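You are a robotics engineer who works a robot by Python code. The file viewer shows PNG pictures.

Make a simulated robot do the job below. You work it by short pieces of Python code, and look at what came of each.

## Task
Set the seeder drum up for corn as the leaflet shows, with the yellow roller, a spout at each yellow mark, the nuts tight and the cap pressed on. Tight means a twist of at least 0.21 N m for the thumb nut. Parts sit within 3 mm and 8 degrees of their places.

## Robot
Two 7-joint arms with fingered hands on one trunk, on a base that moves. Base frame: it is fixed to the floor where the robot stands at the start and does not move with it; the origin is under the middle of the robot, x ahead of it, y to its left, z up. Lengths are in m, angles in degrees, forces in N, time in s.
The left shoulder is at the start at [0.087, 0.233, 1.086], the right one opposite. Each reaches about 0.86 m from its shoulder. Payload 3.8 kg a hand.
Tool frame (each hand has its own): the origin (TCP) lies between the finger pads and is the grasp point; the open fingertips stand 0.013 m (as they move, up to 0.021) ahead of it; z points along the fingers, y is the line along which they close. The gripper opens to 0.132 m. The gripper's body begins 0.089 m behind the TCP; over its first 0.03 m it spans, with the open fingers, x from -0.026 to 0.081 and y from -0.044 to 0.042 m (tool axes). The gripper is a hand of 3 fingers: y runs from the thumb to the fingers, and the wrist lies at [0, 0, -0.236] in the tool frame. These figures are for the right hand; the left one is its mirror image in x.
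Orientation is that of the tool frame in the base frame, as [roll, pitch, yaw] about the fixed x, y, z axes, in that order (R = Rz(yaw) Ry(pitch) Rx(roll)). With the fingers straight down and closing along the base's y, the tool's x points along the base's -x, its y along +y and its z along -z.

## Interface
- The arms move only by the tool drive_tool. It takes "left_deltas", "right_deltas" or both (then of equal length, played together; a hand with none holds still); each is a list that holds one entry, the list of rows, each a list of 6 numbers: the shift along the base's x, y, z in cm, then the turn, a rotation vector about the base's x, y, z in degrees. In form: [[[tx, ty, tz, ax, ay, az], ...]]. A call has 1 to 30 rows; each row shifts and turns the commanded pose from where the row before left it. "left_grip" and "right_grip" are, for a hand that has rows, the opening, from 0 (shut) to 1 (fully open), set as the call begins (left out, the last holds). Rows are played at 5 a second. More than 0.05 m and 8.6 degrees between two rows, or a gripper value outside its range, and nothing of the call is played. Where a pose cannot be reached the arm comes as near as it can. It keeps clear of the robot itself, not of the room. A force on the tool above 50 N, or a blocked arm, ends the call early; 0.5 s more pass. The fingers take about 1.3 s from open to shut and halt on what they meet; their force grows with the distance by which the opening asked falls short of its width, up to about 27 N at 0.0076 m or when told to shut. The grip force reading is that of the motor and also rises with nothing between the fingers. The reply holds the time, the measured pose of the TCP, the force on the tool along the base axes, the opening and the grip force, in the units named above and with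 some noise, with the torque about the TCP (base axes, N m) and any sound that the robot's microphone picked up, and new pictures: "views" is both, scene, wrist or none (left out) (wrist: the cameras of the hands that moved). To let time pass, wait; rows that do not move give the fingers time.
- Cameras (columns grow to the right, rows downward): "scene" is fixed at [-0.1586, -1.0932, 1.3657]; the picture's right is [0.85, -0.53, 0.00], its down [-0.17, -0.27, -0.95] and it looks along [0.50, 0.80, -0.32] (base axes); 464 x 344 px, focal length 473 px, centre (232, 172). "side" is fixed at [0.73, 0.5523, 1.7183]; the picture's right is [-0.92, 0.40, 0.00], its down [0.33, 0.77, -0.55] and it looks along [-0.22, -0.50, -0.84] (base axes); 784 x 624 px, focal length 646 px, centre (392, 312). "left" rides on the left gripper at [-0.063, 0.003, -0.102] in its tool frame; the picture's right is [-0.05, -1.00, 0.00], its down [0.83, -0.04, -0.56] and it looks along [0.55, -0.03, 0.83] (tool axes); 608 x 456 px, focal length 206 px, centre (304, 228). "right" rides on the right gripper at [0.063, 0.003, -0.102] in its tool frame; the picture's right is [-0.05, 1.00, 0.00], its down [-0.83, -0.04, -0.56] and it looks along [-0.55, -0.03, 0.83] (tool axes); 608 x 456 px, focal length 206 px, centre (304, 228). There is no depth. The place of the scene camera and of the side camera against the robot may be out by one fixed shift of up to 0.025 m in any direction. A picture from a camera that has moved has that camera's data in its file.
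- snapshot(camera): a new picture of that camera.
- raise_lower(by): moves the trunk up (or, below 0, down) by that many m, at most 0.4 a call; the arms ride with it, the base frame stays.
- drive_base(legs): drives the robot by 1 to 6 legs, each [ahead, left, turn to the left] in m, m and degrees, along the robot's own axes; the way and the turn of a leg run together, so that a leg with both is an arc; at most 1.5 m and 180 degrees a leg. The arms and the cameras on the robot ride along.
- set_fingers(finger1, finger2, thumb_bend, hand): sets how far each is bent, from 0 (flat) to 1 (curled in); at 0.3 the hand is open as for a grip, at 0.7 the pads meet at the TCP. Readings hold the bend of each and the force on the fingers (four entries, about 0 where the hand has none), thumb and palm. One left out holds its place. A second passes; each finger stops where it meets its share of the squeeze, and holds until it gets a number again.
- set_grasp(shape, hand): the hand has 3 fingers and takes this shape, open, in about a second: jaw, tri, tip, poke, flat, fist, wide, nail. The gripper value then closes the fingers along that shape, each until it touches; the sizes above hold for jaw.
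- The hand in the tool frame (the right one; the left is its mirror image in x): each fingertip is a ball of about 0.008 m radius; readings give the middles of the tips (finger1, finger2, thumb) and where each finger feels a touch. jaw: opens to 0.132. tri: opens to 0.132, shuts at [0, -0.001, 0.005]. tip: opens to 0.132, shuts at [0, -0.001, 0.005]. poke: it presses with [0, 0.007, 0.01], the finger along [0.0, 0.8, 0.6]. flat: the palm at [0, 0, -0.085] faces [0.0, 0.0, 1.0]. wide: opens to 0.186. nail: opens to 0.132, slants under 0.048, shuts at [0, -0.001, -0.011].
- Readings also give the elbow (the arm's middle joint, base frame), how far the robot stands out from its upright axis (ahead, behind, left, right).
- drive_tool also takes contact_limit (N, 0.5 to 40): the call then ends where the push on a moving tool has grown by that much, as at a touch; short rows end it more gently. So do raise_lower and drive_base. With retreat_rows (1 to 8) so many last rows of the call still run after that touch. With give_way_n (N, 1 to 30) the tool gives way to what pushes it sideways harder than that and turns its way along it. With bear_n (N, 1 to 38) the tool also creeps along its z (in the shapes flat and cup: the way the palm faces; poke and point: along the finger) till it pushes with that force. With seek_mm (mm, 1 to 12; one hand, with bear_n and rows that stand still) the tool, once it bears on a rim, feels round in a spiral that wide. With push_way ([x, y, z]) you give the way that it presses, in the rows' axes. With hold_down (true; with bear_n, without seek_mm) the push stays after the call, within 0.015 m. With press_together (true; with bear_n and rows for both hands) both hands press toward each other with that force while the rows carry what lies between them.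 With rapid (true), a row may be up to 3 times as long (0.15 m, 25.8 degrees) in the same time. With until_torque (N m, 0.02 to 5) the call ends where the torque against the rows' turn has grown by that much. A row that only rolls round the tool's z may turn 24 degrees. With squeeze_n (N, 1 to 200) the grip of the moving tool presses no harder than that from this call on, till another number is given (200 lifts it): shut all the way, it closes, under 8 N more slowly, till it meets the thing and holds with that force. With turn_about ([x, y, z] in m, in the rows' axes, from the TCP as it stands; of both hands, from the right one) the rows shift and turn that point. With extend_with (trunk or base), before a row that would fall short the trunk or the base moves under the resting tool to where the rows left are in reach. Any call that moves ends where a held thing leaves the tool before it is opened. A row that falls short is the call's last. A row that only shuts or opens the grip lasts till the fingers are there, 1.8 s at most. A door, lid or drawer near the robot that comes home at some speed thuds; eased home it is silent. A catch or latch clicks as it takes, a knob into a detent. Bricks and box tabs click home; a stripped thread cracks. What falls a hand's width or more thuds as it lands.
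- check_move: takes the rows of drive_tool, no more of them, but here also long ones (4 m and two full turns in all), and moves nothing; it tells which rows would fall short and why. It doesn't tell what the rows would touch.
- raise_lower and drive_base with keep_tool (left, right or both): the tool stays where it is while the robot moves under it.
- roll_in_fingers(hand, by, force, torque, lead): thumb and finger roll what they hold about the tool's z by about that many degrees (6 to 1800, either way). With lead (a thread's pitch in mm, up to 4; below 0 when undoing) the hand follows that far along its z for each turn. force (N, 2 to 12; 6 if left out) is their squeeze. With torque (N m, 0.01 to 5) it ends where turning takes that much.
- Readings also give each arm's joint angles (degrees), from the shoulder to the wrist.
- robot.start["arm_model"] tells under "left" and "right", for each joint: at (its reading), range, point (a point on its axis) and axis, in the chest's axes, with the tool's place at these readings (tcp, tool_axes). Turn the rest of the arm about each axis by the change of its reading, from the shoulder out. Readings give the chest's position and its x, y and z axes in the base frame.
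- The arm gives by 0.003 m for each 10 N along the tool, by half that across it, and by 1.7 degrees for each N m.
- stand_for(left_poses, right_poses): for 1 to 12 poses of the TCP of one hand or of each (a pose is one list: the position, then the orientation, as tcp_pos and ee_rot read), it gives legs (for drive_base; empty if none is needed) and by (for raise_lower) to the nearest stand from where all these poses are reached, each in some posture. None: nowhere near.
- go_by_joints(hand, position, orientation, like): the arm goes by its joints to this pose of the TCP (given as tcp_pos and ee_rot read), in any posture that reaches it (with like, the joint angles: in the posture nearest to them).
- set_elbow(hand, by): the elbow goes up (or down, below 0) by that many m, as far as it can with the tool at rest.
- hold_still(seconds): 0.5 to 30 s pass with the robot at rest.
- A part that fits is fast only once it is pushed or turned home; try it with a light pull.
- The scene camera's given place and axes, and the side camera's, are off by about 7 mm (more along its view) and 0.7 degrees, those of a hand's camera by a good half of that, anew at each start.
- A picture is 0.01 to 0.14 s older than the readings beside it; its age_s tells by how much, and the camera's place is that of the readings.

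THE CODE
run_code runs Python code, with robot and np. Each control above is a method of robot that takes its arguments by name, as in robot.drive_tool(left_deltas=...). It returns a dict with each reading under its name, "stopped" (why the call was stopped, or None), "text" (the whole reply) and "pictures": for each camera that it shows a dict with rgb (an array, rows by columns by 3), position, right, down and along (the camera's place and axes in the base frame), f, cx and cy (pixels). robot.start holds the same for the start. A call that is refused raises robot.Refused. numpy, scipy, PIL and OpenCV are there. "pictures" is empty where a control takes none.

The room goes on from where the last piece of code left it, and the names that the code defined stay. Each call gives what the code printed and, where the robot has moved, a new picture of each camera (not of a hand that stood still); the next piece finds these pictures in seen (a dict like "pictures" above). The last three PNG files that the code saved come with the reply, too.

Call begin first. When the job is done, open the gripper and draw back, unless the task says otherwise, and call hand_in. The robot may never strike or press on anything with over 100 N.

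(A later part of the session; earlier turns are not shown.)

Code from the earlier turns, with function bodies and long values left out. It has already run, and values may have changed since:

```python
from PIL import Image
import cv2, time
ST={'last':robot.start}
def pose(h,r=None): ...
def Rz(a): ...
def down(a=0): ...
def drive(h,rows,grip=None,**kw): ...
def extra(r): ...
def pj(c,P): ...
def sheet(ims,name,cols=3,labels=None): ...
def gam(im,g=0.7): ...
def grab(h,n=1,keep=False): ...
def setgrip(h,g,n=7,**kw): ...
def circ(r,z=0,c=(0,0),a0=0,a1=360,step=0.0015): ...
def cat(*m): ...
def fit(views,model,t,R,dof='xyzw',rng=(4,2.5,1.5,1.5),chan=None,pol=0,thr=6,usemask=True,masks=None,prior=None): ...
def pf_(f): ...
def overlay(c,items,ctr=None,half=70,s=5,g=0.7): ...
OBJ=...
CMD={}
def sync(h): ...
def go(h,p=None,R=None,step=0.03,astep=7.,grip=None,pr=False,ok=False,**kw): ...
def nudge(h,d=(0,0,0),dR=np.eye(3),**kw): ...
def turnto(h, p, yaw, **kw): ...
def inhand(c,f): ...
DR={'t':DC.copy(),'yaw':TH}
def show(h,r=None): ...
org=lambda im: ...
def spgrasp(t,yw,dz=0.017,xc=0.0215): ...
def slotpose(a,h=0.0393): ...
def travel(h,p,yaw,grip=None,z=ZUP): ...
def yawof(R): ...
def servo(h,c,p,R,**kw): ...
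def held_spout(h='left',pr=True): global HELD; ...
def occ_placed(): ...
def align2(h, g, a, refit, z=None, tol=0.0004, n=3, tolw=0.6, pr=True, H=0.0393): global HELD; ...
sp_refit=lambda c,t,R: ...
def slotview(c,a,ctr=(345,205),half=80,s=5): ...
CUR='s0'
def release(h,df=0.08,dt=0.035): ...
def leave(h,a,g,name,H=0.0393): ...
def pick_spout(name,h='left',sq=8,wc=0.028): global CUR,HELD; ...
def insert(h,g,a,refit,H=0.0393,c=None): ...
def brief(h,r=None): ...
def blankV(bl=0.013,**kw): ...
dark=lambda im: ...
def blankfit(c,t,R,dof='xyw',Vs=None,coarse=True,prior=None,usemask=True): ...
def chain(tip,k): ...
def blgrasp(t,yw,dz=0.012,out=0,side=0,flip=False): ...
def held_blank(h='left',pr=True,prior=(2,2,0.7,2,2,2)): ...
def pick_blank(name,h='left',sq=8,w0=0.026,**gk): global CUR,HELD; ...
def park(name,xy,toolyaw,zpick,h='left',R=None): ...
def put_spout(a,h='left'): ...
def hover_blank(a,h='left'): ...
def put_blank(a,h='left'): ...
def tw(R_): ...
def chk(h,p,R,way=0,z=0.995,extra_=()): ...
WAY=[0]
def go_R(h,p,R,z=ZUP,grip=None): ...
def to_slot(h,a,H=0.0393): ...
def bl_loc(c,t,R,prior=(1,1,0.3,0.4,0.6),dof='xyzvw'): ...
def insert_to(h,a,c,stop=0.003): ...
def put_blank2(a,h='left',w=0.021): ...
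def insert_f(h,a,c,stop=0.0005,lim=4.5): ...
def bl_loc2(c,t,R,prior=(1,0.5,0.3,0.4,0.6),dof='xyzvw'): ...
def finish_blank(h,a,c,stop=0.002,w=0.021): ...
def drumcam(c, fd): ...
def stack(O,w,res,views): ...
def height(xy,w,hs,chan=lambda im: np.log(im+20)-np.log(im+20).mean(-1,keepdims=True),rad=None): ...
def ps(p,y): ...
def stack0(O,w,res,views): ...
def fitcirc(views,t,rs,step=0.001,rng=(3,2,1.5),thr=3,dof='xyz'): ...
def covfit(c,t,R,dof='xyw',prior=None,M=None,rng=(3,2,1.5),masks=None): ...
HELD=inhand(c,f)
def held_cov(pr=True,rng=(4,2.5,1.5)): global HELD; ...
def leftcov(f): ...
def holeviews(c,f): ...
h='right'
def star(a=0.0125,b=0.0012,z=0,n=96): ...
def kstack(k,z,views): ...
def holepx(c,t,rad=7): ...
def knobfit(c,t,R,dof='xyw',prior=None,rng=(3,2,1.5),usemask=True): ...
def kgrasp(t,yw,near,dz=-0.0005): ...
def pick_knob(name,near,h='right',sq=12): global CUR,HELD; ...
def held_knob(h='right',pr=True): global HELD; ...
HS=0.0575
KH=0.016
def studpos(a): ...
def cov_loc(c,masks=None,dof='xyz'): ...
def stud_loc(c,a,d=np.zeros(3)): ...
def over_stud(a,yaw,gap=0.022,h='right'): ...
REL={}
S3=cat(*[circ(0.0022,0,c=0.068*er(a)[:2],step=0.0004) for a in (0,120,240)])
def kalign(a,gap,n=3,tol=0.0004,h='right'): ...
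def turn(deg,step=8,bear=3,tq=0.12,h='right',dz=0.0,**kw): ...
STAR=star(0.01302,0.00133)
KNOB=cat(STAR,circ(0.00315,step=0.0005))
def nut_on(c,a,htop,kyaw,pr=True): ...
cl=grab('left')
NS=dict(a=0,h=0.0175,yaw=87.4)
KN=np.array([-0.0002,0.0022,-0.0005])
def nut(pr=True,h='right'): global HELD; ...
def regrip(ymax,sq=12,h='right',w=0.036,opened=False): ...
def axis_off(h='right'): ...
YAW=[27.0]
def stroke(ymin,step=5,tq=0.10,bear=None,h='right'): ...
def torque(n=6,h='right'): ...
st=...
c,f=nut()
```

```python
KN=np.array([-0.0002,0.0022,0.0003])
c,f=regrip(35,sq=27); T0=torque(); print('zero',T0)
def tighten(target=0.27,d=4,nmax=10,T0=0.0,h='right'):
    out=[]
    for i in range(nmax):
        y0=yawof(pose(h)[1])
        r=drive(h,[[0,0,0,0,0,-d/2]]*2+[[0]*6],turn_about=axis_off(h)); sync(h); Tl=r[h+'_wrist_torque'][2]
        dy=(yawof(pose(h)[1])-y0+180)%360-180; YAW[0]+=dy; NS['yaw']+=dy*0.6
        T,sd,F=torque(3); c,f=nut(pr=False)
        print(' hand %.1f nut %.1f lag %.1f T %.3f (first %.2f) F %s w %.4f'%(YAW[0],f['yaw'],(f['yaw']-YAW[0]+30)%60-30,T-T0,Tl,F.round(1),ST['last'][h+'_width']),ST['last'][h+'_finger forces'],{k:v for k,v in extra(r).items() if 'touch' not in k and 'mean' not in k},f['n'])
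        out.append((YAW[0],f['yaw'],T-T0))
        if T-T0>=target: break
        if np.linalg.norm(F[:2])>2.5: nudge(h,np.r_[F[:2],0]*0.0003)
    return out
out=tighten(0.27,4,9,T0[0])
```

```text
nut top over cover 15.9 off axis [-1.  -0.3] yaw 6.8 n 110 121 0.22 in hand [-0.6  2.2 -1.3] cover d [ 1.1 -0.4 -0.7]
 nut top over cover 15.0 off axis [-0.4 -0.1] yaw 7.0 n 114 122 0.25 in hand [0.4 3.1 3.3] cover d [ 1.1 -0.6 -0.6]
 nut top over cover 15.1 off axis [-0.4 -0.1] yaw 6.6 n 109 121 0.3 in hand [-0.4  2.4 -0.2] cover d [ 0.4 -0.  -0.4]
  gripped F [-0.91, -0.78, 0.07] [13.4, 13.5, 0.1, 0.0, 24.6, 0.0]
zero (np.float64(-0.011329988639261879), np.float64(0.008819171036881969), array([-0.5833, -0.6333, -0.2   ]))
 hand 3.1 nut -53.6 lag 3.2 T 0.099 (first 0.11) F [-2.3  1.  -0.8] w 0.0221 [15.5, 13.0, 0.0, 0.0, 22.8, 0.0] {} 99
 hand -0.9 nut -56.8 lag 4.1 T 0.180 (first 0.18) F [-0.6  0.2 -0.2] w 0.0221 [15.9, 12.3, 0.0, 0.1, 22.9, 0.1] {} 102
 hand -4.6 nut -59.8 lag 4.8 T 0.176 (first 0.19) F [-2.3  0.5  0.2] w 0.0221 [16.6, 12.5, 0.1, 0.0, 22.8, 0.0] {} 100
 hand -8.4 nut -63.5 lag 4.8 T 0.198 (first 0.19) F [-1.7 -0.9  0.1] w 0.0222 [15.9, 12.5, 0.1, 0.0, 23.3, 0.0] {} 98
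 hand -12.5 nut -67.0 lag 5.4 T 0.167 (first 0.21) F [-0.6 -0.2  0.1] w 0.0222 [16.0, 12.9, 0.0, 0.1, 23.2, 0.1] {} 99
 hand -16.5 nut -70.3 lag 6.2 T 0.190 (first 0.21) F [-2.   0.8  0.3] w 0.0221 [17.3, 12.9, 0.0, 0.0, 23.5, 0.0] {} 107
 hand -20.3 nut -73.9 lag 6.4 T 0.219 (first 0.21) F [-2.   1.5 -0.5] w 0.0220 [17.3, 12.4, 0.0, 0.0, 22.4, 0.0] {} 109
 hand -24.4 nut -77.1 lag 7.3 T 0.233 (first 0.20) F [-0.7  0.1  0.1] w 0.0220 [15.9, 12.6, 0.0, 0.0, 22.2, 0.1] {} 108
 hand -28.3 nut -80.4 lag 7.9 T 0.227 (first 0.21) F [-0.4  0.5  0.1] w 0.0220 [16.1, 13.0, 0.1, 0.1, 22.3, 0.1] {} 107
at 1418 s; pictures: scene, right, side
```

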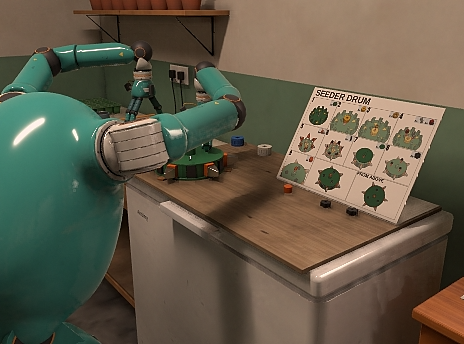

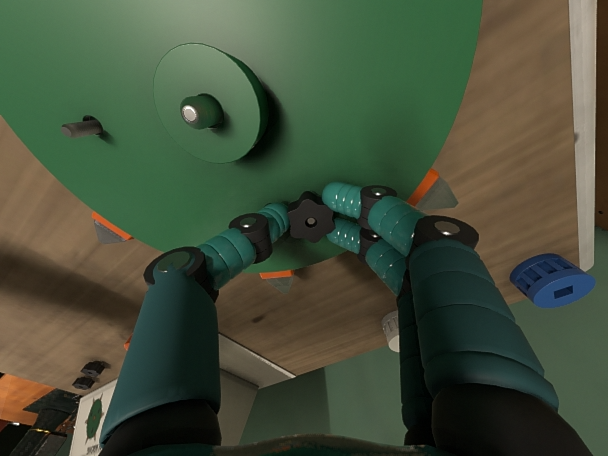

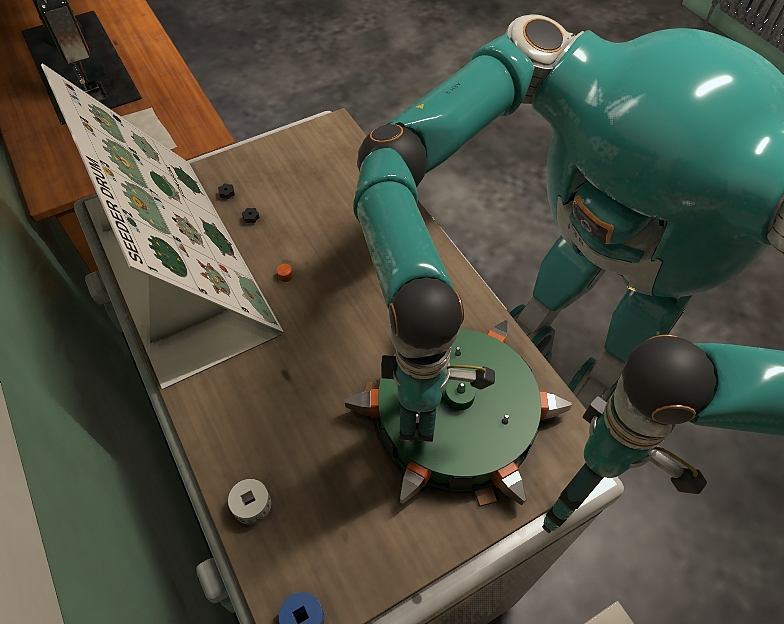

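```python
out2=tighten(0.295,6,7,T0[0])
fs=fit([c:=grab(h)],S3,DR['t']+[0,0,HS],Rz(DR['yaw']),dof='xyzw',rng=(3,2,1.5),thr=2); print(pf_(fs))
```

```text
hand -34.6 nut -85.0 lag 9.6 T 0.252 (first 0.22) F [-0.6  0.9  0.1] w 0.0220 [15.9, 13.4, 0.1, 0.0, 22.7, 0.0] {} 111
 hand -40.2 nut -89.9 lag 10.3 T 0.286 (first 0.29) F [0.9 2.3 0.1] w 0.0219 [17.1, 14.5, 0.1, 0.1, 22.0, 0.1] {} 107
 hand -46.4 nut -95.2 lag 11.2 T 0.294 (first 0.27) F [0.9 2.9 0.2] w 0.0219 [17.4, 14.7, 0.0, 0.0, 22.3, 0.0] {} 102
 hand -52.5 nut -100.2 lag 12.2 T 0.311 (first 0.30) F [-0.4  0.1  0.7] w 0.0218 [15.7, 13.8, 0.1, 0.0, 23.6, 0.1] {} 107
t [0.4787 0.2262 0.9274] yaw 5.83 tilt [0. 0.] n 55/66 rms 0.27 sd [0.09 0.14 0.15 0.1 ]
at 1428 s; pictures: scene, right, side
```

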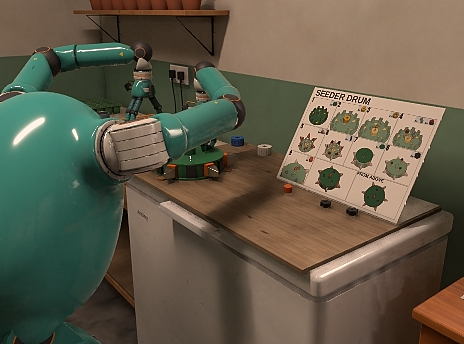

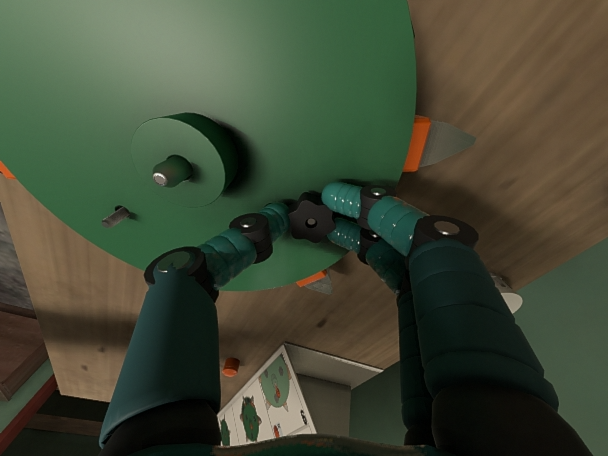

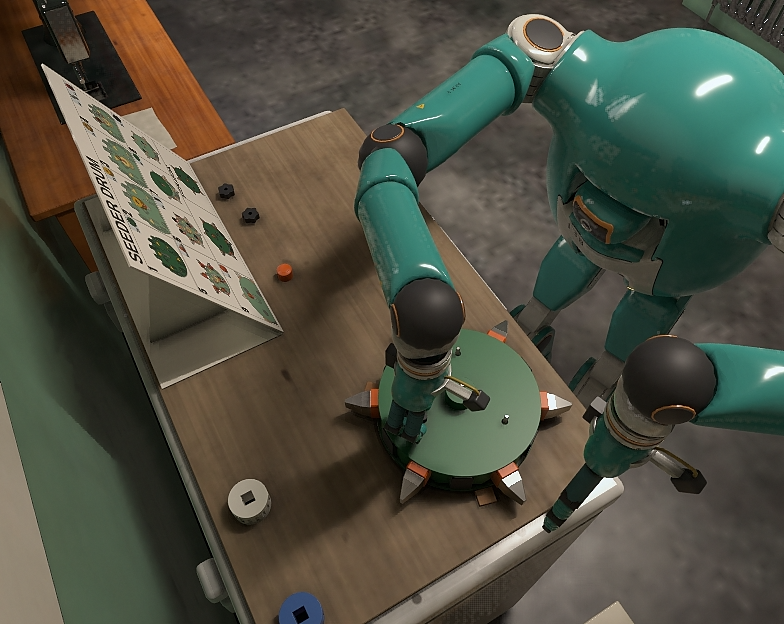

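```python
def let_go(h='right'):
    setgrip(h,0.038/0.132,4); sync(h); c,f=nut(); print(' free torque',torque(3)[0])
    OBJ[CUR]=('knob',f['t'].copy(),f['yaw']); TIGHT[NS['a']]=f['yaw']%60
    r=nudge(h,[0,0,0.02],step=0.005,contact_limit=4); assert not r['stopped']
    go(h,np.r_[CMD[h][0][:2],0.995],step=0.02)
def resurvey(free,h='right'):
    turnto(h,np.r_[DR['t'][:2],0.99],6.3,grip=0.8); c=grab(h); fc=cov_loc(c); print(' cover d',((fc['t']-OBJ['cover'][1])*1000).round(1))
    for a in free:
        fs=stud_loc(c,a,fc['t']-OBJ['cover'][1]+[0,0.0005,0]); print(' stud',a,((fs['t']-fc['t'])*1000).round(1),'was',(REL[a]*1000).round(1),fs['n']); 
        if fs['n']>15: REL[a]=np.r_[(fs['t']-fc['t'])[:2],0.0125]
    return c
TIGHT={}
let_go(); cs_=resurvey((120,240))
Image.fromarray(gam(cv2.resize(cs_['rgb'][0:300,150:460],None,fx=3,fy=3,interpolation=cv2.INTER_CUBIC))).save('b.png')
KNOBSAVE=KNOB
c,f=pick_knob('k1',-20)
```

```text
nut top over cover 15.4 off axis [-0.9 -0.5] yaw 20.5 n 122 128 0.25 in hand [-2.   1.9 -0. ] cover d [ 2.1 -0.4 -1. ]
 free torque -0.021307512168980535
 cover d [ 0.1 -1.6  0.7]
 stud 120 [-39.9  54.2  12.5] was [-40.7  54.8  12.5] 23
 stud 240 [-27.1 -62.7  12.5] was [-27.3 -62.6  12.5] 26
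 clear [(16.6, 'leaf', 'f0.0'), (32.2, 'k2', 'f2.0'), (75.8, 'cap', 'f1.1')]
 hover t [ 0.6398 -0.2389  0.878 ] yaw 36.00 tilt [0. 0.] n 122/132 rms 0.30 sd [0.07 0.07 0.63]
 at t [ 0.6403 -0.2395  0.878 ] yaw 35.75 tilt [0. 0.] n 124/130 rms 0.32 sd [0.06 0.06 0.56] [ 0.4  0.6 -0.6]
 xyz t [ 0.6403 -0.2395  0.8781] yaw 35.77 tilt [0. 0.] n 126/130 rms 0.33 sd [0.22 0.12 0.41 0.56]
z 0.8782 yaw -23.8 F [0.09, 0.05, -0.04] T [-0.08, -0.02, 0.02] w 0.0222 g 12.2 q7 -26.8  
[[0.0075, 0.0135, 0.0044], [-0.0078, 0.0141, 0.0056], [0.0004, -0.0123, 0.0043]] [[0.0119, 0.0201, 0.0055], [-0.0119, 0.0179, 0.0055], [0.0001, -0.019, 0.0044]] [5.1, 5.0, 0.1, 0.0, 10.2, 0.1]
 held t [ 0.6406 -0.2394  0.8781] yaw 35.70 tilt [-0. -0.] n 124/133 rms 0.30 sd [0.06 0.06 0.57] [-0.3  2.4  0.1] [0.23, 0.05, -0.17] [5.2, 5.0, 0.0, 0.1, 10.1, 0.1]
 held t [ 0.6424 -0.2386  0.9174] yaw 36.15 tilt [ 0.1 -0. ] n 122/133 rms 0.30 sd [0.06 0.06 0.55] [-0.3  2.4  0.1] [-0.18, 0.66, -0.11] [5.1, 5.1, 0.0, 0.1, 10.2, 0.1]
 6dof t [ 0.6423 -0.2385  0.9176] yaw 36.29 tilt [ 0.1 -0.6] n 95/98 rms 0.29 sd [0.39 0.19 0.72 1.11 1.07 0.66]
at 1451 s; pictures: scene, right, side, b.png, a.png
```

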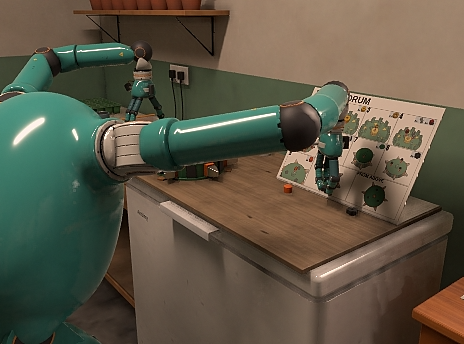

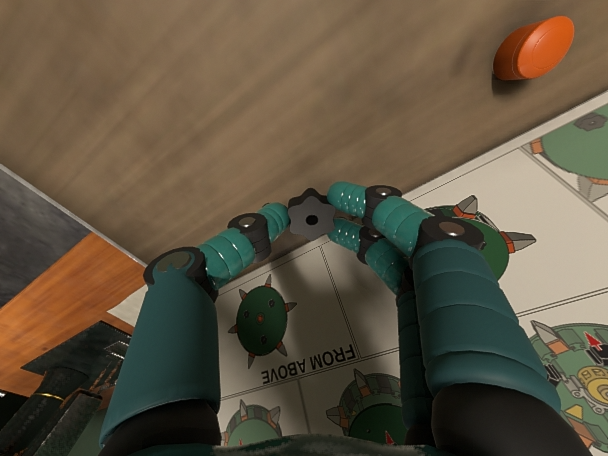

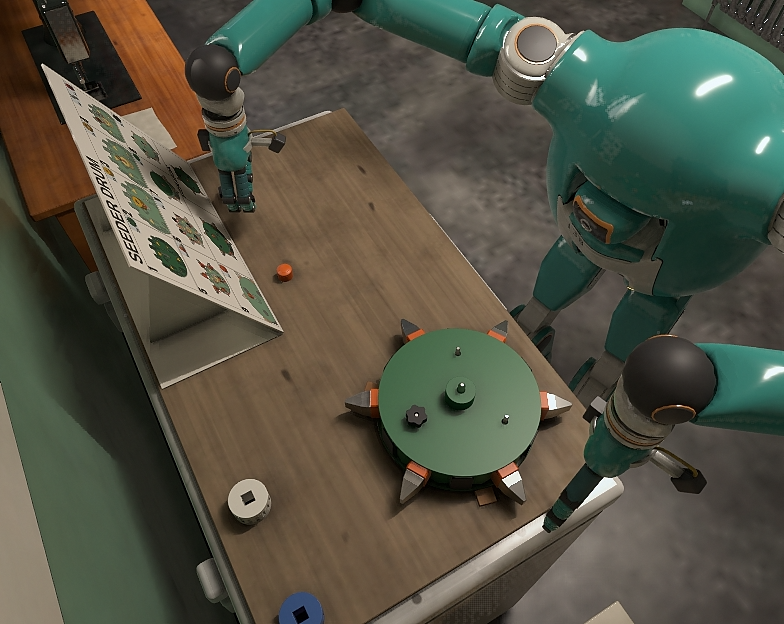

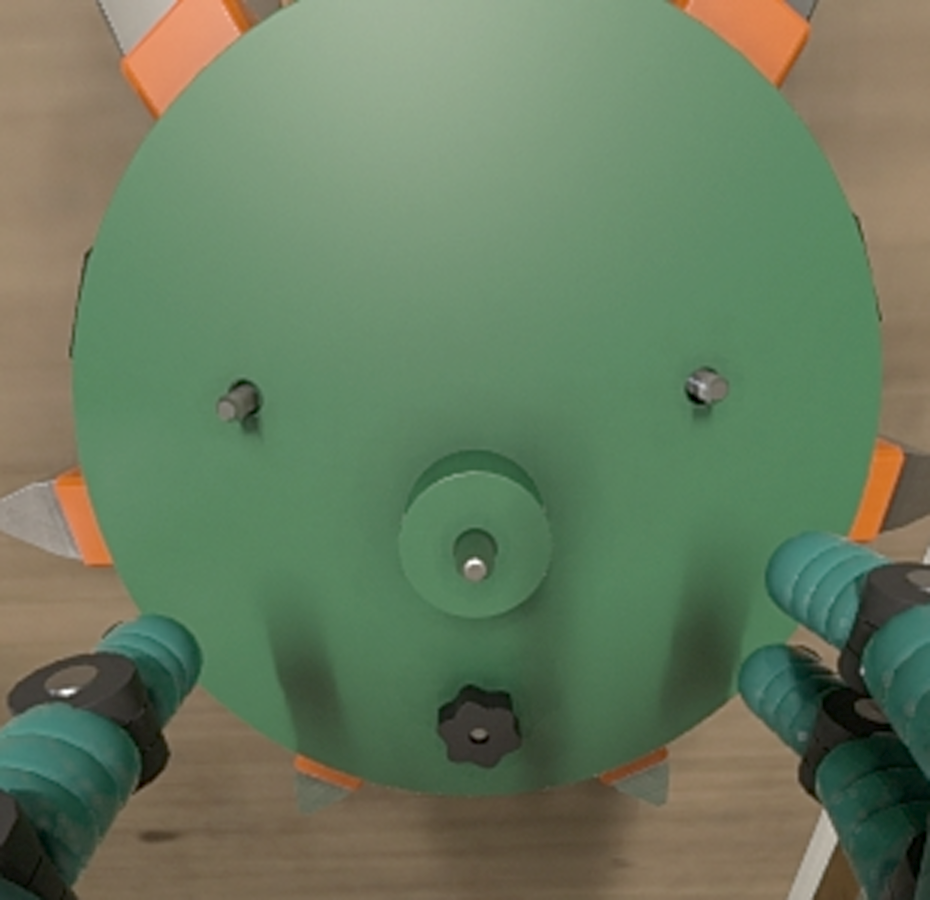

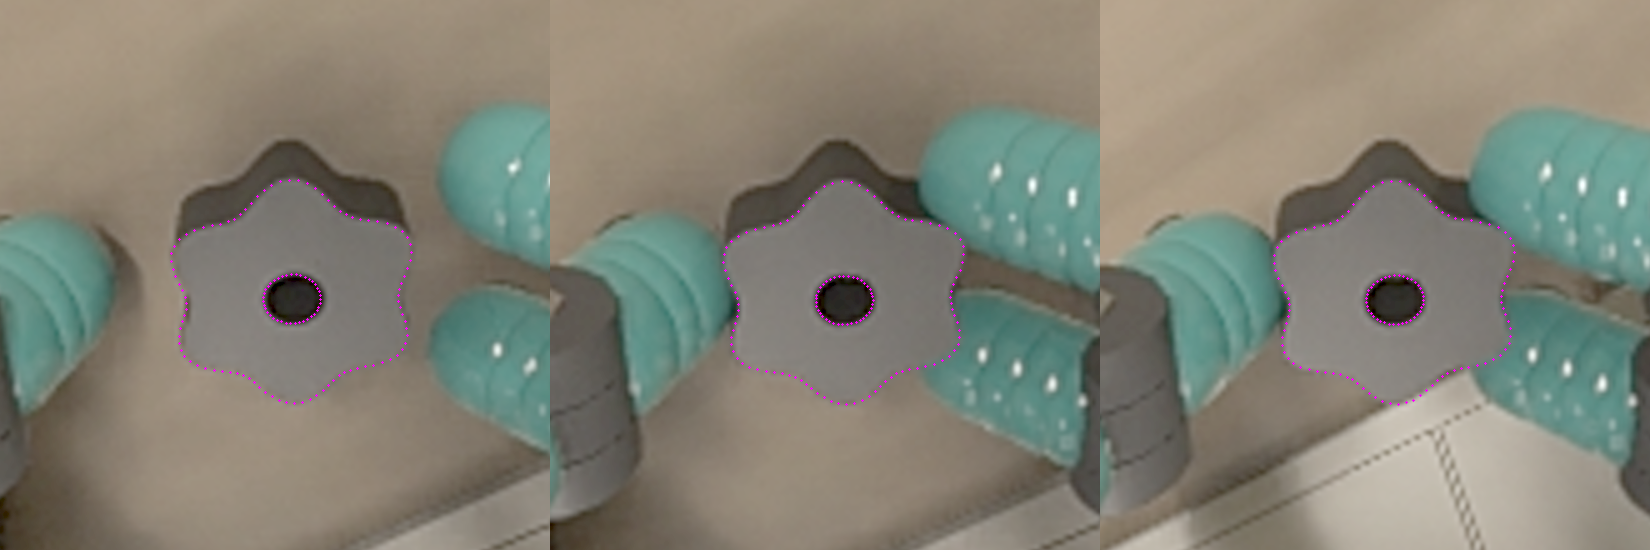

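```python
sync('left'); p=np.array([0.27,0.47,1.04]); t_=chk('left',p,down(112),z=1.04); assert 'every row' in t_,t_
go('left',[0.405,0.405,1.04]); go('left',p)
h='right'; a=120
T=studpos(a)+[0,0,KH+0.022]; t_=chk(h,T,down(140),way=1); print(t_[:100]); assert 'every row' in t_
WAY[0]=1; c,f,fc,fs=over_stud(a,140,gap=0.03); print(c['q'])
im=overlay(c,[(KNOB,f['t'],f['R']),(fs['M'],fc['t']+REL[a],fs['R'])],ctr=(308,195),half=55,s=7,g=0.6); Image.fromarray(im).save('a.png')
c=kalign(a,0.003)
```

```text
every row is in reach
right fingertips at the last pose, as now bent (base frame): [[0.433, 0.259, 0
 held t [0.4371 0.2811 0.9739] yaw -159.69 tilt [ 0.3 -0.2] n 119/129 rms 0.29 sd [0.06 0.06 0.54] [-0.3  2.   0.1] [-0.27, -0.21, -0.36] [5.2, 5.9, 0.0, 0.1, 10.4, 0.0]
 cover t [0.4787 0.2263 0.915 ] yaw 5.43 tilt [0. 0.] n 146/170 rms 0.36 sd [0.07 0.08 0.09] [ 0.9 -0.8 -0. ]
 stud t [0.4377 0.2814 0.9275] yaw 0.00 tilt [0. 0.] n 26/34 rms 0.36 sd [0.17 0.19] [ 0.4  0.5 -0. ] rel cover [-41.   55.2  12.5]
[126.1, 22.2, -67.4, 66.1, 96.1, -101.2, -135.3]
  e [  1.6  -0.7 -27.5] cover d [ 0.9 -0.7 -0. ] 136 held [-0.3  2.   0.1] F [0.01, 0.25, 0.26] tilt [-0.2 -0.2]
  e [0.5 1.2 0.7] cover d [ 1.6 -0.4 -1.2] 143 held [-0.4  2.   0.1] F [0.26, 0.29, -0.55] tilt [-0.1 -0.2]
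  e [-0.5 -0.6 -0.3] cover d [ 0.7 -1.  -0.7] 148 held [-0.4  2.   0.1] F [0.11, -0.06, -0.36] tilt [-0.1 -0.2]
  e [ 0.2  0.1 -0.1] cover d [ 0.5 -1.4 -0.5] 142 held [-0.4  2.   0.1] F [-0.24, 0.41, -0.16] tilt [-0.1 -0.2]
at 1466 s; pictures: scene, right, left, side, a.png
```

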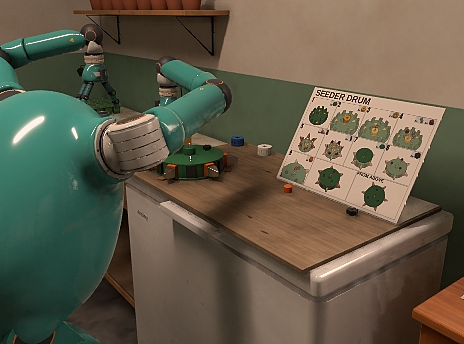

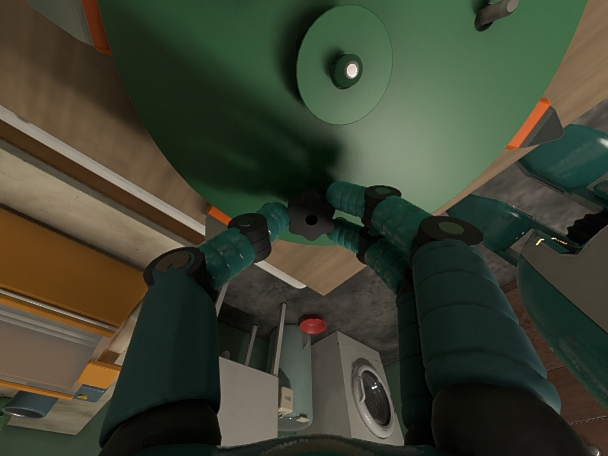

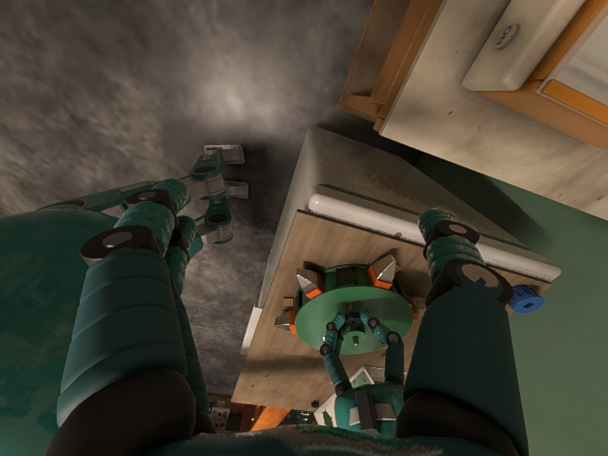

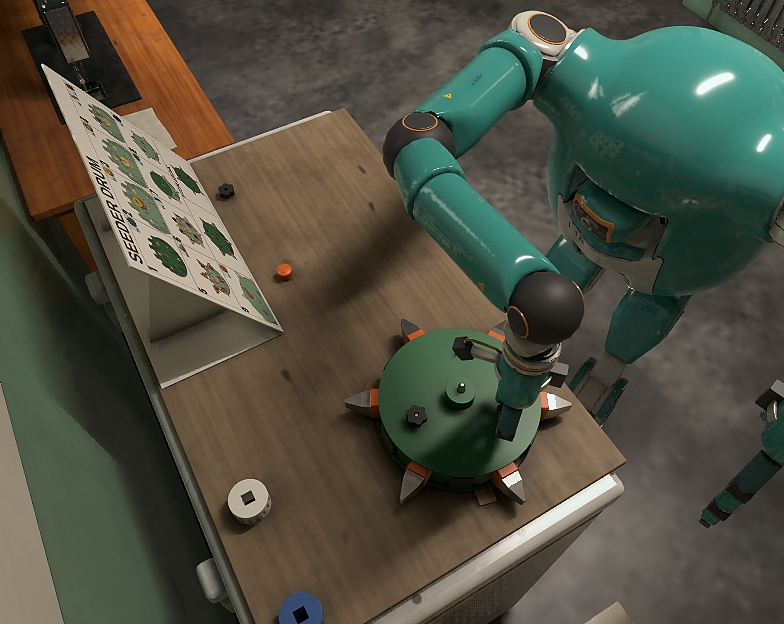

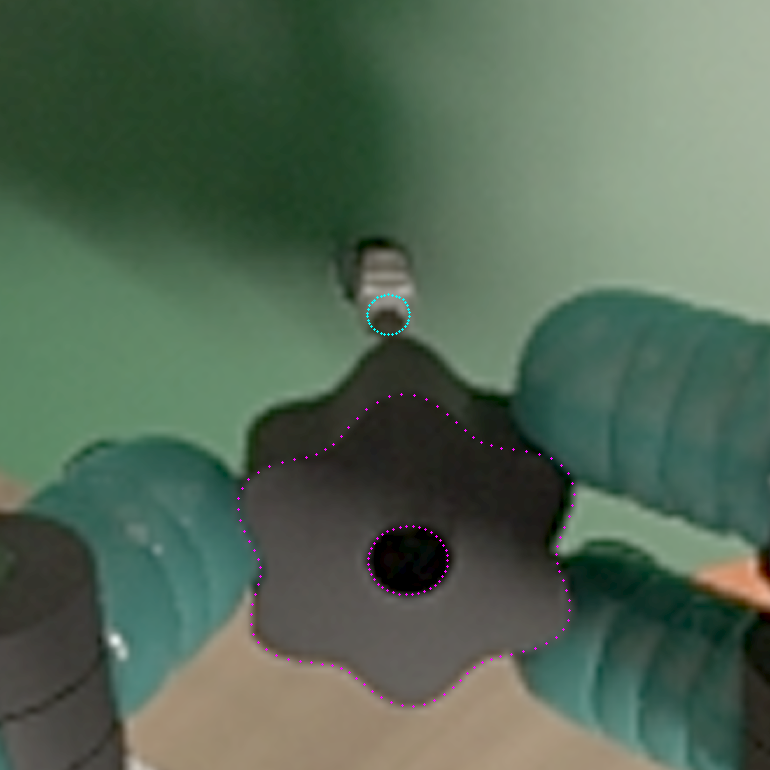

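```python
def start_nut(a,h='right',ymin=-80):
    r=nudge(h,[0,0,-0.013],step=0.001,contact_limit=3); c=kalign(a,0.0,n=0)
    for i in range(5):
        d=min(45,YAW[0]-ymin)
        if d<5: break
        y0=yawof(pose(h)[1]); r=turn(d,step=5,bear=3,tq=0.12); YAW[0]+=(yawof(pose(h)[1])-y0+180)%360-180
        c=kalign(a,0.0,n=0); F=np.array(ST['last'][h+'_mean force'])
        if r['stopped']: break
        if c['e'][2]>0.002 and np.linalg.norm(F[:2])>1.2: nudge(h,np.r_[F[:2],0]*0.0003)
        if c['e'][2]<0.0015 and i>=1: break
    return c
YAW=[140.0]; c=start_nut(120); print(YAW)
f=c['fit']; Image.fromarray(overlay(c,[(KNOB,f['t'],f['R'])],ctr=(308,215),half=55,s=6,g=0.5)).save('a.png')
```

```text
e [ 0.9 -1.4  8.8] cover d [ 1.1 -0.5 -0.5] 132 held [-0.7  1.7  0.1] F [-0.13, 0.34, 0.15] tilt [-0.1 -0.2]
z 0.9313 yaw 95.0 F [0.8, -0.2, 1.8] T [-0.01, 0.01, 0.03] w 0.0224 g 12.4 q7 -89.1  
    None {}
  e [ 0.5 -1.3 10.4] cover d [ 0.7 -0.5 -1.8] 161 held [-1.   1.8  0.1] F [0.66, -0.62, 2.22] tilt [0.  0.1]
z 0.9322 yaw 49.9 F [-0.5, -0.1, 2.4] T [0.07, 0.0, 0.04] w 0.0223 g 11.6 q7 -43.6  
    None {}
  e [-0.4 -1.2 10.7] cover d [ 0.8 -0.2 -0.4] 175 held [-1.1  1.9  0.1] F [0.28, 0.31, 2.57] tilt [-0.  0.]
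z 0.9312 yaw 4.9 F [0.6, -0.1, 2.4] T [0.03, -0.02, 0.06] w 0.0221 g 12.0 q7 2.1  
    None {}
  e [-0.9 -0.3 10.4] cover d [ 0.1 -0.6 -1.7] 183 held [-0.9  2.1  0.1] F [-0.09, 0.41, 1.27] tilt [0.3 0.2]
z 0.9328 yaw -40.1 F [-1.4, 1.0, 1.9] T [0.06, -0.02, 0.01] w 0.0219 g 11.6 q7 47.0  
    None {}
  e [-0.6  0.5 11.1] cover d [ 0.3  0.5 -0.1] 210 held [-1.1  2.2  0.1] F [0.12, 1.26, 2.78] tilt [0.4 0. ]
z 0.9326 yaw -80.1 F [-0.3, 1.3, 3.0] T [-0.03, -0.01, 0.06] w 0.0219 g 11.7 q7 87.0  
    None {}
  e [-0.   1.1 11.3] cover d [ 0.5 -0.1 -0.3] 207 held [-1.4  2.3  0.1] F [1.07, 0.69, 3.13] tilt [0.3 0.1]
[np.float64(-80.0)]
at 1484 s; pictures: scene, right, side, a.png
```

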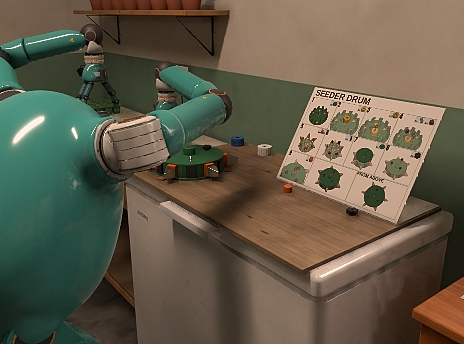

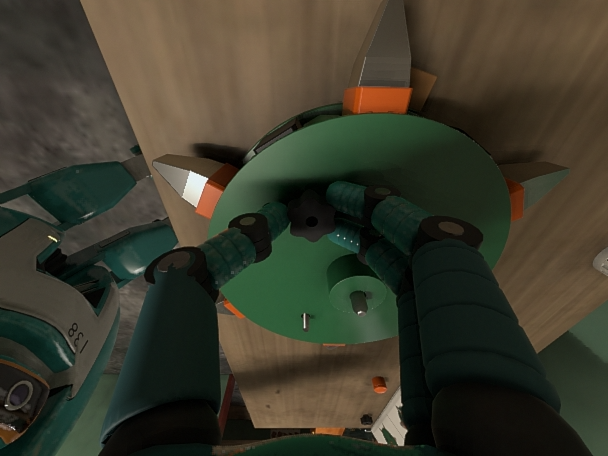

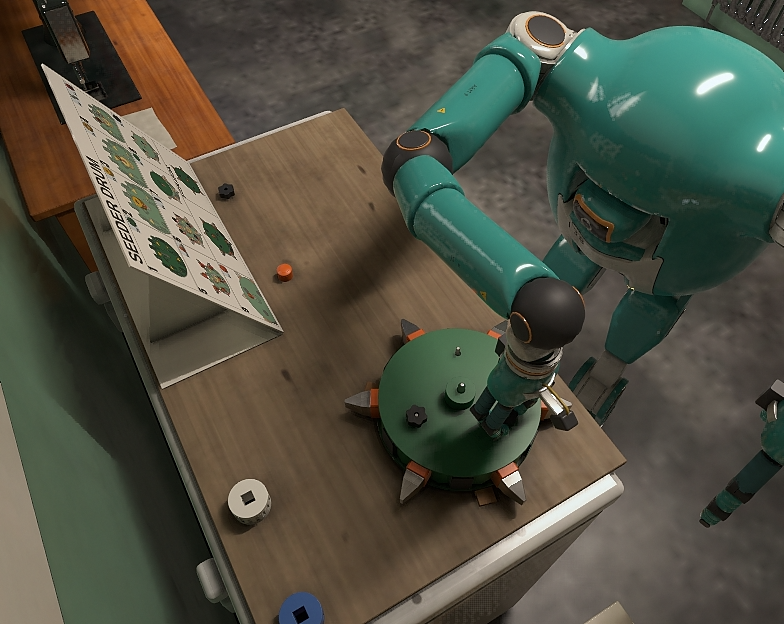

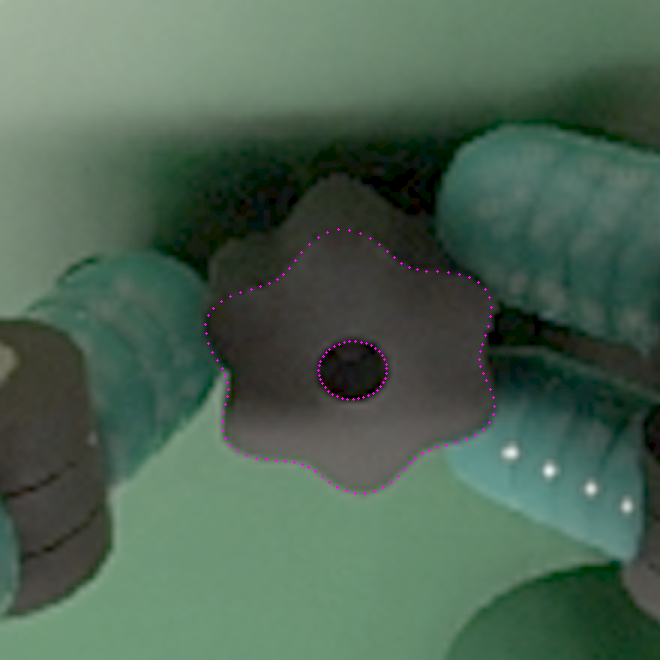

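```python
NS=dict(a=120,h=0.018,yaw=f['yaw'])
nudge(h,[0,0,0.001])
for i in range(6):
    c,f=regrip(152,sq=16); st=stroke(-82,step=5,tq=0.09); print(i,st,YAW)
    if st: break
print(torque()); c,f=nut()
```

```text
nut top over cover 18.5 off axis [-0.1 -0.3] yaw 43.2 n 125 132 0.31 in hand [-0.9  2.7 -0.6] cover d [ 0.6  1.4 -0.4]
 nut top over cover 19.3 off axis [-0.3  0.1] yaw 43.5 n 110 115 0.32 in hand [-0.   4.   0.2] cover d [ 0.8 -0.7 -0.3]
 nut top over cover 19.2 off axis [-0.3  0.1] yaw 43.3 n 107 124 0.32 in hand [ 0.2  1.7 -0.1] cover d [ 0.4 -0.2 -1.3]
  gripped F [0.2, 0.08, -0.24] [6.1, 7.1, 0.0, 0.0, 13.4, 0.0]
z 0.9331 yaw 7.8 F [1.0, 3.1, 0.9] T [0.05, 0.02, 0.05] w 0.0219 g 15.9 q7 -0.9  
    None {}
z 0.9337 yaw -82.2 F [3.1, 2.3, -0.4] T [0.04, -0.05, 0.06] w 0.022 g 16.0 q7 89.0  
    None {}
0 False [np.float64(-81.77)]
 nut top over cover 17.8 off axis [-0.1 -0.4] yaw 42.6 n 126 132 0.27 in hand [-1.2  2.1  1.6] cover d [ 1.   0.5 -0.7]
 nut top over cover 18.9 off axis [-0.2  0.1] yaw 43.4 n 114 118 0.33 in hand [0.3 3.4 2.1] cover d [ 1.  -0.2 -1.3]
 nut top over cover 18.7 off axis [-0.3  0.4] yaw 43.2 n 116 125 0.34 in hand [ 0.4  2.  -0.5] cover d [ 0.1 -0.4 -0.8]
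  gripped F [-0.01, -0.02, 0.23] [6.8, 6.3, 0.0, 0.0, 12.8, 0.1]
z 0.9320 yaw 7.5 F [-1.5, 0.9, 0.4] T [0.05, 0.03, 0.01] w 0.0232 g 16.3 q7 -0.8  
    None {}
z 0.9327 yaw -82.0 F [1.6, 1.4, 0.4] T [0.02, -0.05, 0.04] w 0.023 g 16.2 q7 88.9  
    None {}
1 False [np.float64(-81.94000000000001)]
 nut top over cover 17.4 off axis [-0.2 -0.4] yaw 42.1 n 130 135 0.26 in hand [-0.6  2.2  0.5] cover d [ 1.9 -0.  -0.3]
 nut top over cover 18.2 off axis [-0.4  0.2] yaw 42.9 n 113 122 0.32 in hand [-0.1  2.4  2.7] cover d [ 1.1 -0.4 -0.9]
 nut top over cover 18.0 off axis [-0.5  0.3] yaw 43.0 n 106 113 0.34 in hand [-0.2  2.1  0.6] cover d [ 0.6 -0.2 -0.7]
  gripped F [-1.36, -0.05, -0.16] [7.2, 8.0, 0.1, 0.0, 13.0, 0.0]
z 0.9334 yaw 6.9 F [0.5, 1.9, 0.0] T [0.04, 0.02, 0.04] w 0.0212 g 16.0 q7 0.2  
    None {}
z 0.9320 yaw -82.2 F [1.2, 2.9, 0.0] T [0.04, -0.02, 0.05] w 0.0207 g 15.8 q7 89.0  
    None {}
2 False [np.float64(-82.05000000000003)]
 nut top over cover 16.9 off axis [-0.1 -0.4] yaw 42.1 n 119 130 0.27 in hand [-0.9  2.2  2.2] cover d [ 1.1  1.  -1.2]
 nut top over cover 17.8 off axis [-0.4  0.2] yaw 42.5 n 119 125 0.32 in hand [0.2 2.3 1.9] cover d [ 1.4 -0.4 -0.4]
 nut top over cover 17.6 off axis [-0.2  0.4] yaw 43.2 n 114 125 0.31 in hand [ 0.1  2.2 -0. ] cover d [ 1.2 -1.7 -0.5]
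  gripped F [-0.04, 0.41, 0.15] [6.7, 7.8, 0.0, 0.0, 13.9, 0.0]
z 0.9318 yaw 7.1 F [-1.2, 1.0, -0.3] T [-0.02, 0.04, 0.04] w 0.0218 g 13.4 q7 -0.2  
    None {}
z 0.9321 yaw -82.0 F [-0.1, 0.7, -1.0] T [0.02, 0.0, 0.06] w 0.0213 g 10.9 q7 88.8  
    None {}
3 False [np.float64(-82.12000000000002)]
 nut top over cover 16.3 off axis [-0.1 -0.2] yaw 42.9 n 123 132 0.26 in hand [-0.6  2.2  1.3] cover d [ 0.7 -1.1 -0.5]
 nut top over cover 17.2 off axis [-0.3  0.1] yaw 43.0 n 110 123 0.33 in hand [-1.6  2.3  3.2] cover d [ 1.2 -0.3 -1. ]
 nut top over cover 17.1 off axis [-0.2  0.3] yaw 43.0 n 118 128 0.37 in hand [-0.3  2.4  0. ] cover d [ 0.4 -1.  -0.4]
  gripped F [-0.01, -0.14, 0.15] [6.7, 8.2, 0.0, 0.1, 14.7, 0.1]
z 0.9310 yaw 8.0 F [-1.1, -0.2, 0.1] T [-0.03, 0.01, 0.03] w 0.021 g 11.3 q7 -1.2  
    None {}
z 0.9314 yaw -81.8 F [-1.3, 3.6, 0.3] T [0.02, 0.02, 0.05] w 0.0211 g 15.9 q7 89.1  
    None {}
4 False [np.float64(-82.00999999999998)]
 nut top over cover 16.0 off axis [-0.2 -0.3] yaw 41.5 n 126 133 0.27 in hand [-1.   2.7  0.4] cover d [ 0.6  0.5 -0.2]
 nut top over cover 16.9 off axis [-0.2  0.2] yaw 41.7 n 113 127 0.38 in hand [0.6 1.9 3. ] cover d [ 0.9 -1.8 -0.8]
 nut top over cover 16.7 off axis [-0.4  0.2] yaw 42.3 n 114 122 0.36 in hand [-0.2  2.5 -0. ] cover d [ 0.5 -0.8 -1. ]
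  gripped F [-0.56, -0.02, -0.27] [3.9, 5.6, 0.0, 0.1, 9.0, 0.1]
z 0.9307 yaw 6.7 F [-0.7, 0.3, -0.6] T [0.01, -0.02, 0.02] w 0.0218 g 11.0 q7 0.0  
    None {}
z 0.9298 yaw -82.3 F [-0.5, 2.2, 0.3] T [0.02, 0.03, 0.05] w 0.0213 g 11.3 q7 88.9  
    None {}
5 False [np.float64(-82.19000000000003)]
(np.float64(0.012607327456328365), np.float64(0.007328281087929399), array([-0.2667,  0.3167,  0.0167]))
 nut top over cover 15.5 off axis [-0.2 -0.4] yaw 42.1 n 119 129 0.34 in hand [-1.   2.5  0.6] cover d [ 0.9  0.8 -1.3]
at 1614 s; pictures: scene, side
```

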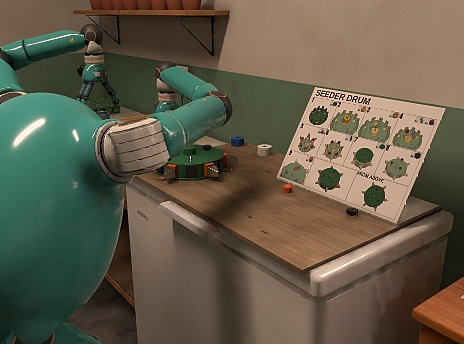

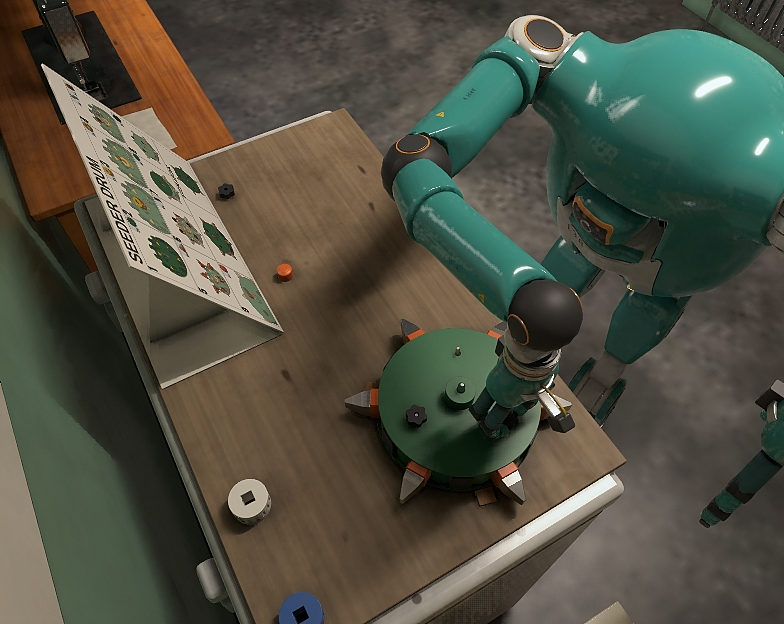

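```python
for i in range(3):
    c,f=regrip(152,sq=16); st=stroke(-82,step=4,tq=0.09); print(i,st,YAW)
    if st: break
print(torque()); c,f=nut()
if st:
    c,f=regrip(125,sq=27); T0=torque(); print('zero',T0)
    out=tighten(0.29,7,12,T0[0])
```

```text
nut top over cover 15.4 off axis [-0.2 -0.4] yaw 42.0 n 118 130 0.26 in hand [-1.   2.6  0.8] cover d [ 1.   0.9 -1.2]
 nut top over cover 16.2 off axis [-0.2  0.2] yaw 42.4 n 113 124 0.34 in hand [0.  2.1 2.9] cover d [ 1.2 -0.8 -1. ]
 nut top over cover 16.4 off axis [-0.1  0.1] yaw 42.7 n 115 125 0.35 in hand [-0.5  2.6 -0.8] cover d [ 2.  -0.8 -0.5]
  gripped F [0.11, 1.6, 0.15] [3.8, 6.7, 0.0, 0.1, 10.8, 0.0]
z 0.9293 yaw 6.8 F [0.0, 0.5, 0.1] T [0.0, 0.01, 0.02] w 0.0202 g 12.3 q7 0.2  
    None {}
z 0.9281 yaw -82.3 F [-0.1, 3.2, -0.6] T [0.04, -0.02, 0.11] w 0.0202 g 15.9 q7 89.4  
    None {}
0 False [np.float64(-81.93000000000002)]
 nut top over cover 14.9 off axis [-0.  -0.3] yaw 43.5 n 119 130 0.27 in hand [-0.8  3.5  0.8] cover d [ 0.5 -0.6 -0.7]
 nut top over cover 15.9 off axis [-0.3  0.1] yaw 43.6 n 114 127 0.34 in hand [-1.   2.2  2.2] cover d [ 1.  -1.  -0.6]
 nut top over cover 15.9 off axis [-0.1  0.3] yaw 43.5 n 106 122 0.37 in hand [-0.1  2.1  0.3] cover d [ 0.3 -1.  -1.4]
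  gripped F [-0.24, -0.22, 0.24] [6.4, 6.7, 0.1, 0.1, 12.9, 0.1]
z 0.9297 yaw 91.8 F [0.2, 0.3, 0.3] T [0.01, 0.01, 0.04] w 0.0233 g 15.9 q7 -85.6 stopped in row 4 (right hand): the torque grew by the amount asked; the commanded pose is now the measured one 
    stopped in row 4 (right hand): the torque grew by the amount asked; the commanded pose is now the measured one {'stopped in row 4 (right hand)': 'the torque grew by the amount asked; the commanded pose is now the measured one'}
1 True [np.float64(92.06999999999998)]
(np.float64(0.032795248079298296), np.float64(0.0065263000691504055), array([ 0.1   , -0.25  ,  0.1667]))
 nut top over cover 15.8 off axis [-0.2  0.3] yaw 36.4 n 105 120 0.36 in hand [-0.8  1.9  0.3] cover d [ 0.5 -0.3 -1.6]
 nut top over cover 15.7 off axis [-0.3  0.5] yaw 36.5 n 120 132 0.34 in hand [-0.9  2.   0.4] cover d [ 0.6 -0.2 -1.5]
 nut top over cover 16.0 off axis [-0.3  0.3] yaw 36.3 n 111 121 0.35 in hand [0.3 2.1 2.3] cover d [ 0.2 -0.8 -1.4]
 nut top over cover 16.0 off axis [-0.1  0.2] yaw 37.6 n 103 115 0.36 in hand [-0.5  2.8 -0.1] cover d [ 1.2 -1.  -0.8]
  gripped F [2.58, 0.03, 0.18] [11.6, 13.7, 0.0, 0.0, 25.6, 0.0]
zero (np.float64(-0.10593994661481448), np.float64(0.010715167512214397), array([ 2.7833,  0.3833, -0.5333]))
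 hand 90.1 nut 154.8 lag 4.7 T 0.193 (first 0.10) F [ 1.4 -1.6  0.1] w 0.0224 [14.1, 11.8, 0.0, 0.2, 24.0, 0.0] {} 100
 hand 82.7 nut 148.2 lag 5.6 T 0.231 (first 0.10) F [ 1.5 -2.8  0.2] w 0.0226 [13.7, 12.0, 0.1, 0.1, 24.1, 0.0] {} 98
 hand 75.8 nut 142.4 lag 6.6 T 0.239 (first 0.14) F [-0.  -0.1  0.3] w 0.0225 [13.4, 13.5, 0.0, 0.0, 22.9, 0.1] {} 96
 hand 68.6 nut 136.2 lag 7.6 T 0.274 (first 0.15) F [-0.6 -0.6 -0.1] w 0.0225 [13.5, 13.8, 0.0, 0.0, 23.1, 0.0] {} 101
 hand 62.0 nut 130.1 lag 8.2 T 0.249 (first 0.19) F [-0.3  0.2  0. ] w 0.0225 [13.4, 14.0, 0.1, 0.0, 23.7, 0.1] {} 109
 hand 54.8 nut 124.6 lag 9.8 T 0.277 (first 0.17) F [-2.6  0.7 -0.1] w 0.0226 [14.3, 15.1, 0.1, 0.0, 22.5, 0.0] {} 104
 hand 48.0 nut 118.5 lag 10.6 T 0.298 (first 0.23) F [-0.7 -0.1  0.3] w 0.0226 [13.6, 14.6, 0.0, 0.1, 23.5, 0.1] {} 101
at 1680 s; pictures: scene, right, side
```

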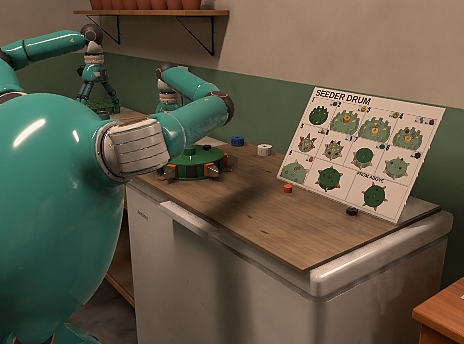

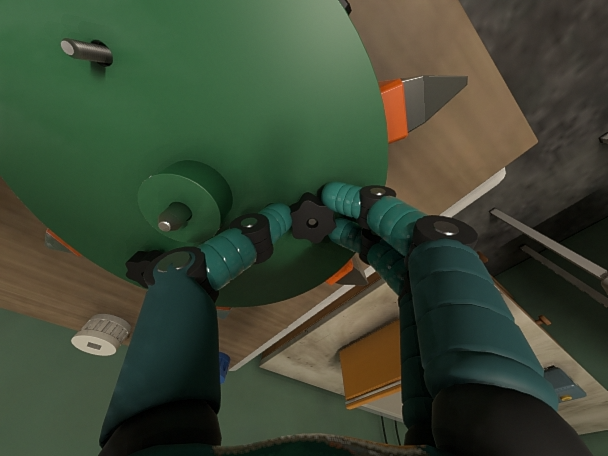

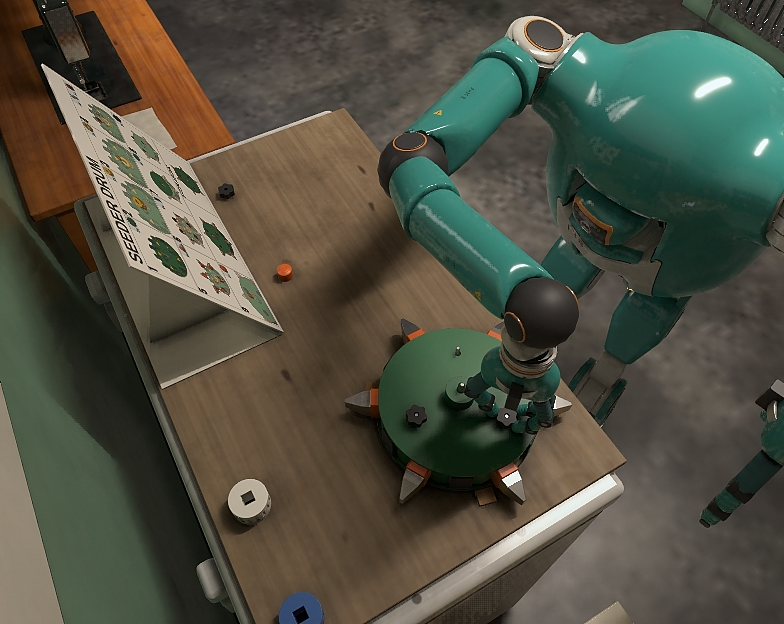

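```python
out=tighten(0.29,7,10,0.0)
```

```text
hand 41.0 nut 112.7 lag 11.7 T 0.213 (first 0.21) F [-2.4  0.6  0. ] w 0.0224 [14.4, 14.8, 0.0, 0.0, 22.3, 0.1] {} 101
 hand 34.0 nut 106.5 lag 12.5 T 0.235 (first 0.25) F [-3.4 -1.4 -0. ] w 0.0224 [15.3, 14.6, 0.0, 0.1, 23.2, 0.0] {} 99
 hand 26.8 nut 101.6 lag 14.8 T 0.249 (first 0.26) F [-0.7  0.3  0.1] w 0.0221 [13.1, 14.9, 0.0, 0.1, 22.7, 0.0] {} 95
 hand 20.2 nut 95.2 lag 15.0 T 0.273 (first 0.27) F [-2.   1.5  0.1] w 0.0221 [14.6, 15.3, 0.1, 0.0, 22.7, 0.0] {} 94
 hand 13.4 nut 88.9 lag 15.5 T 0.325 (first 0.32) F [-2.3  1.3 -0.1] w 0.0221 [15.1, 15.1, 0.0, 0.0, 23.2, 0.0] {} 92
at 1692 s; pictures: scene, right, side
```

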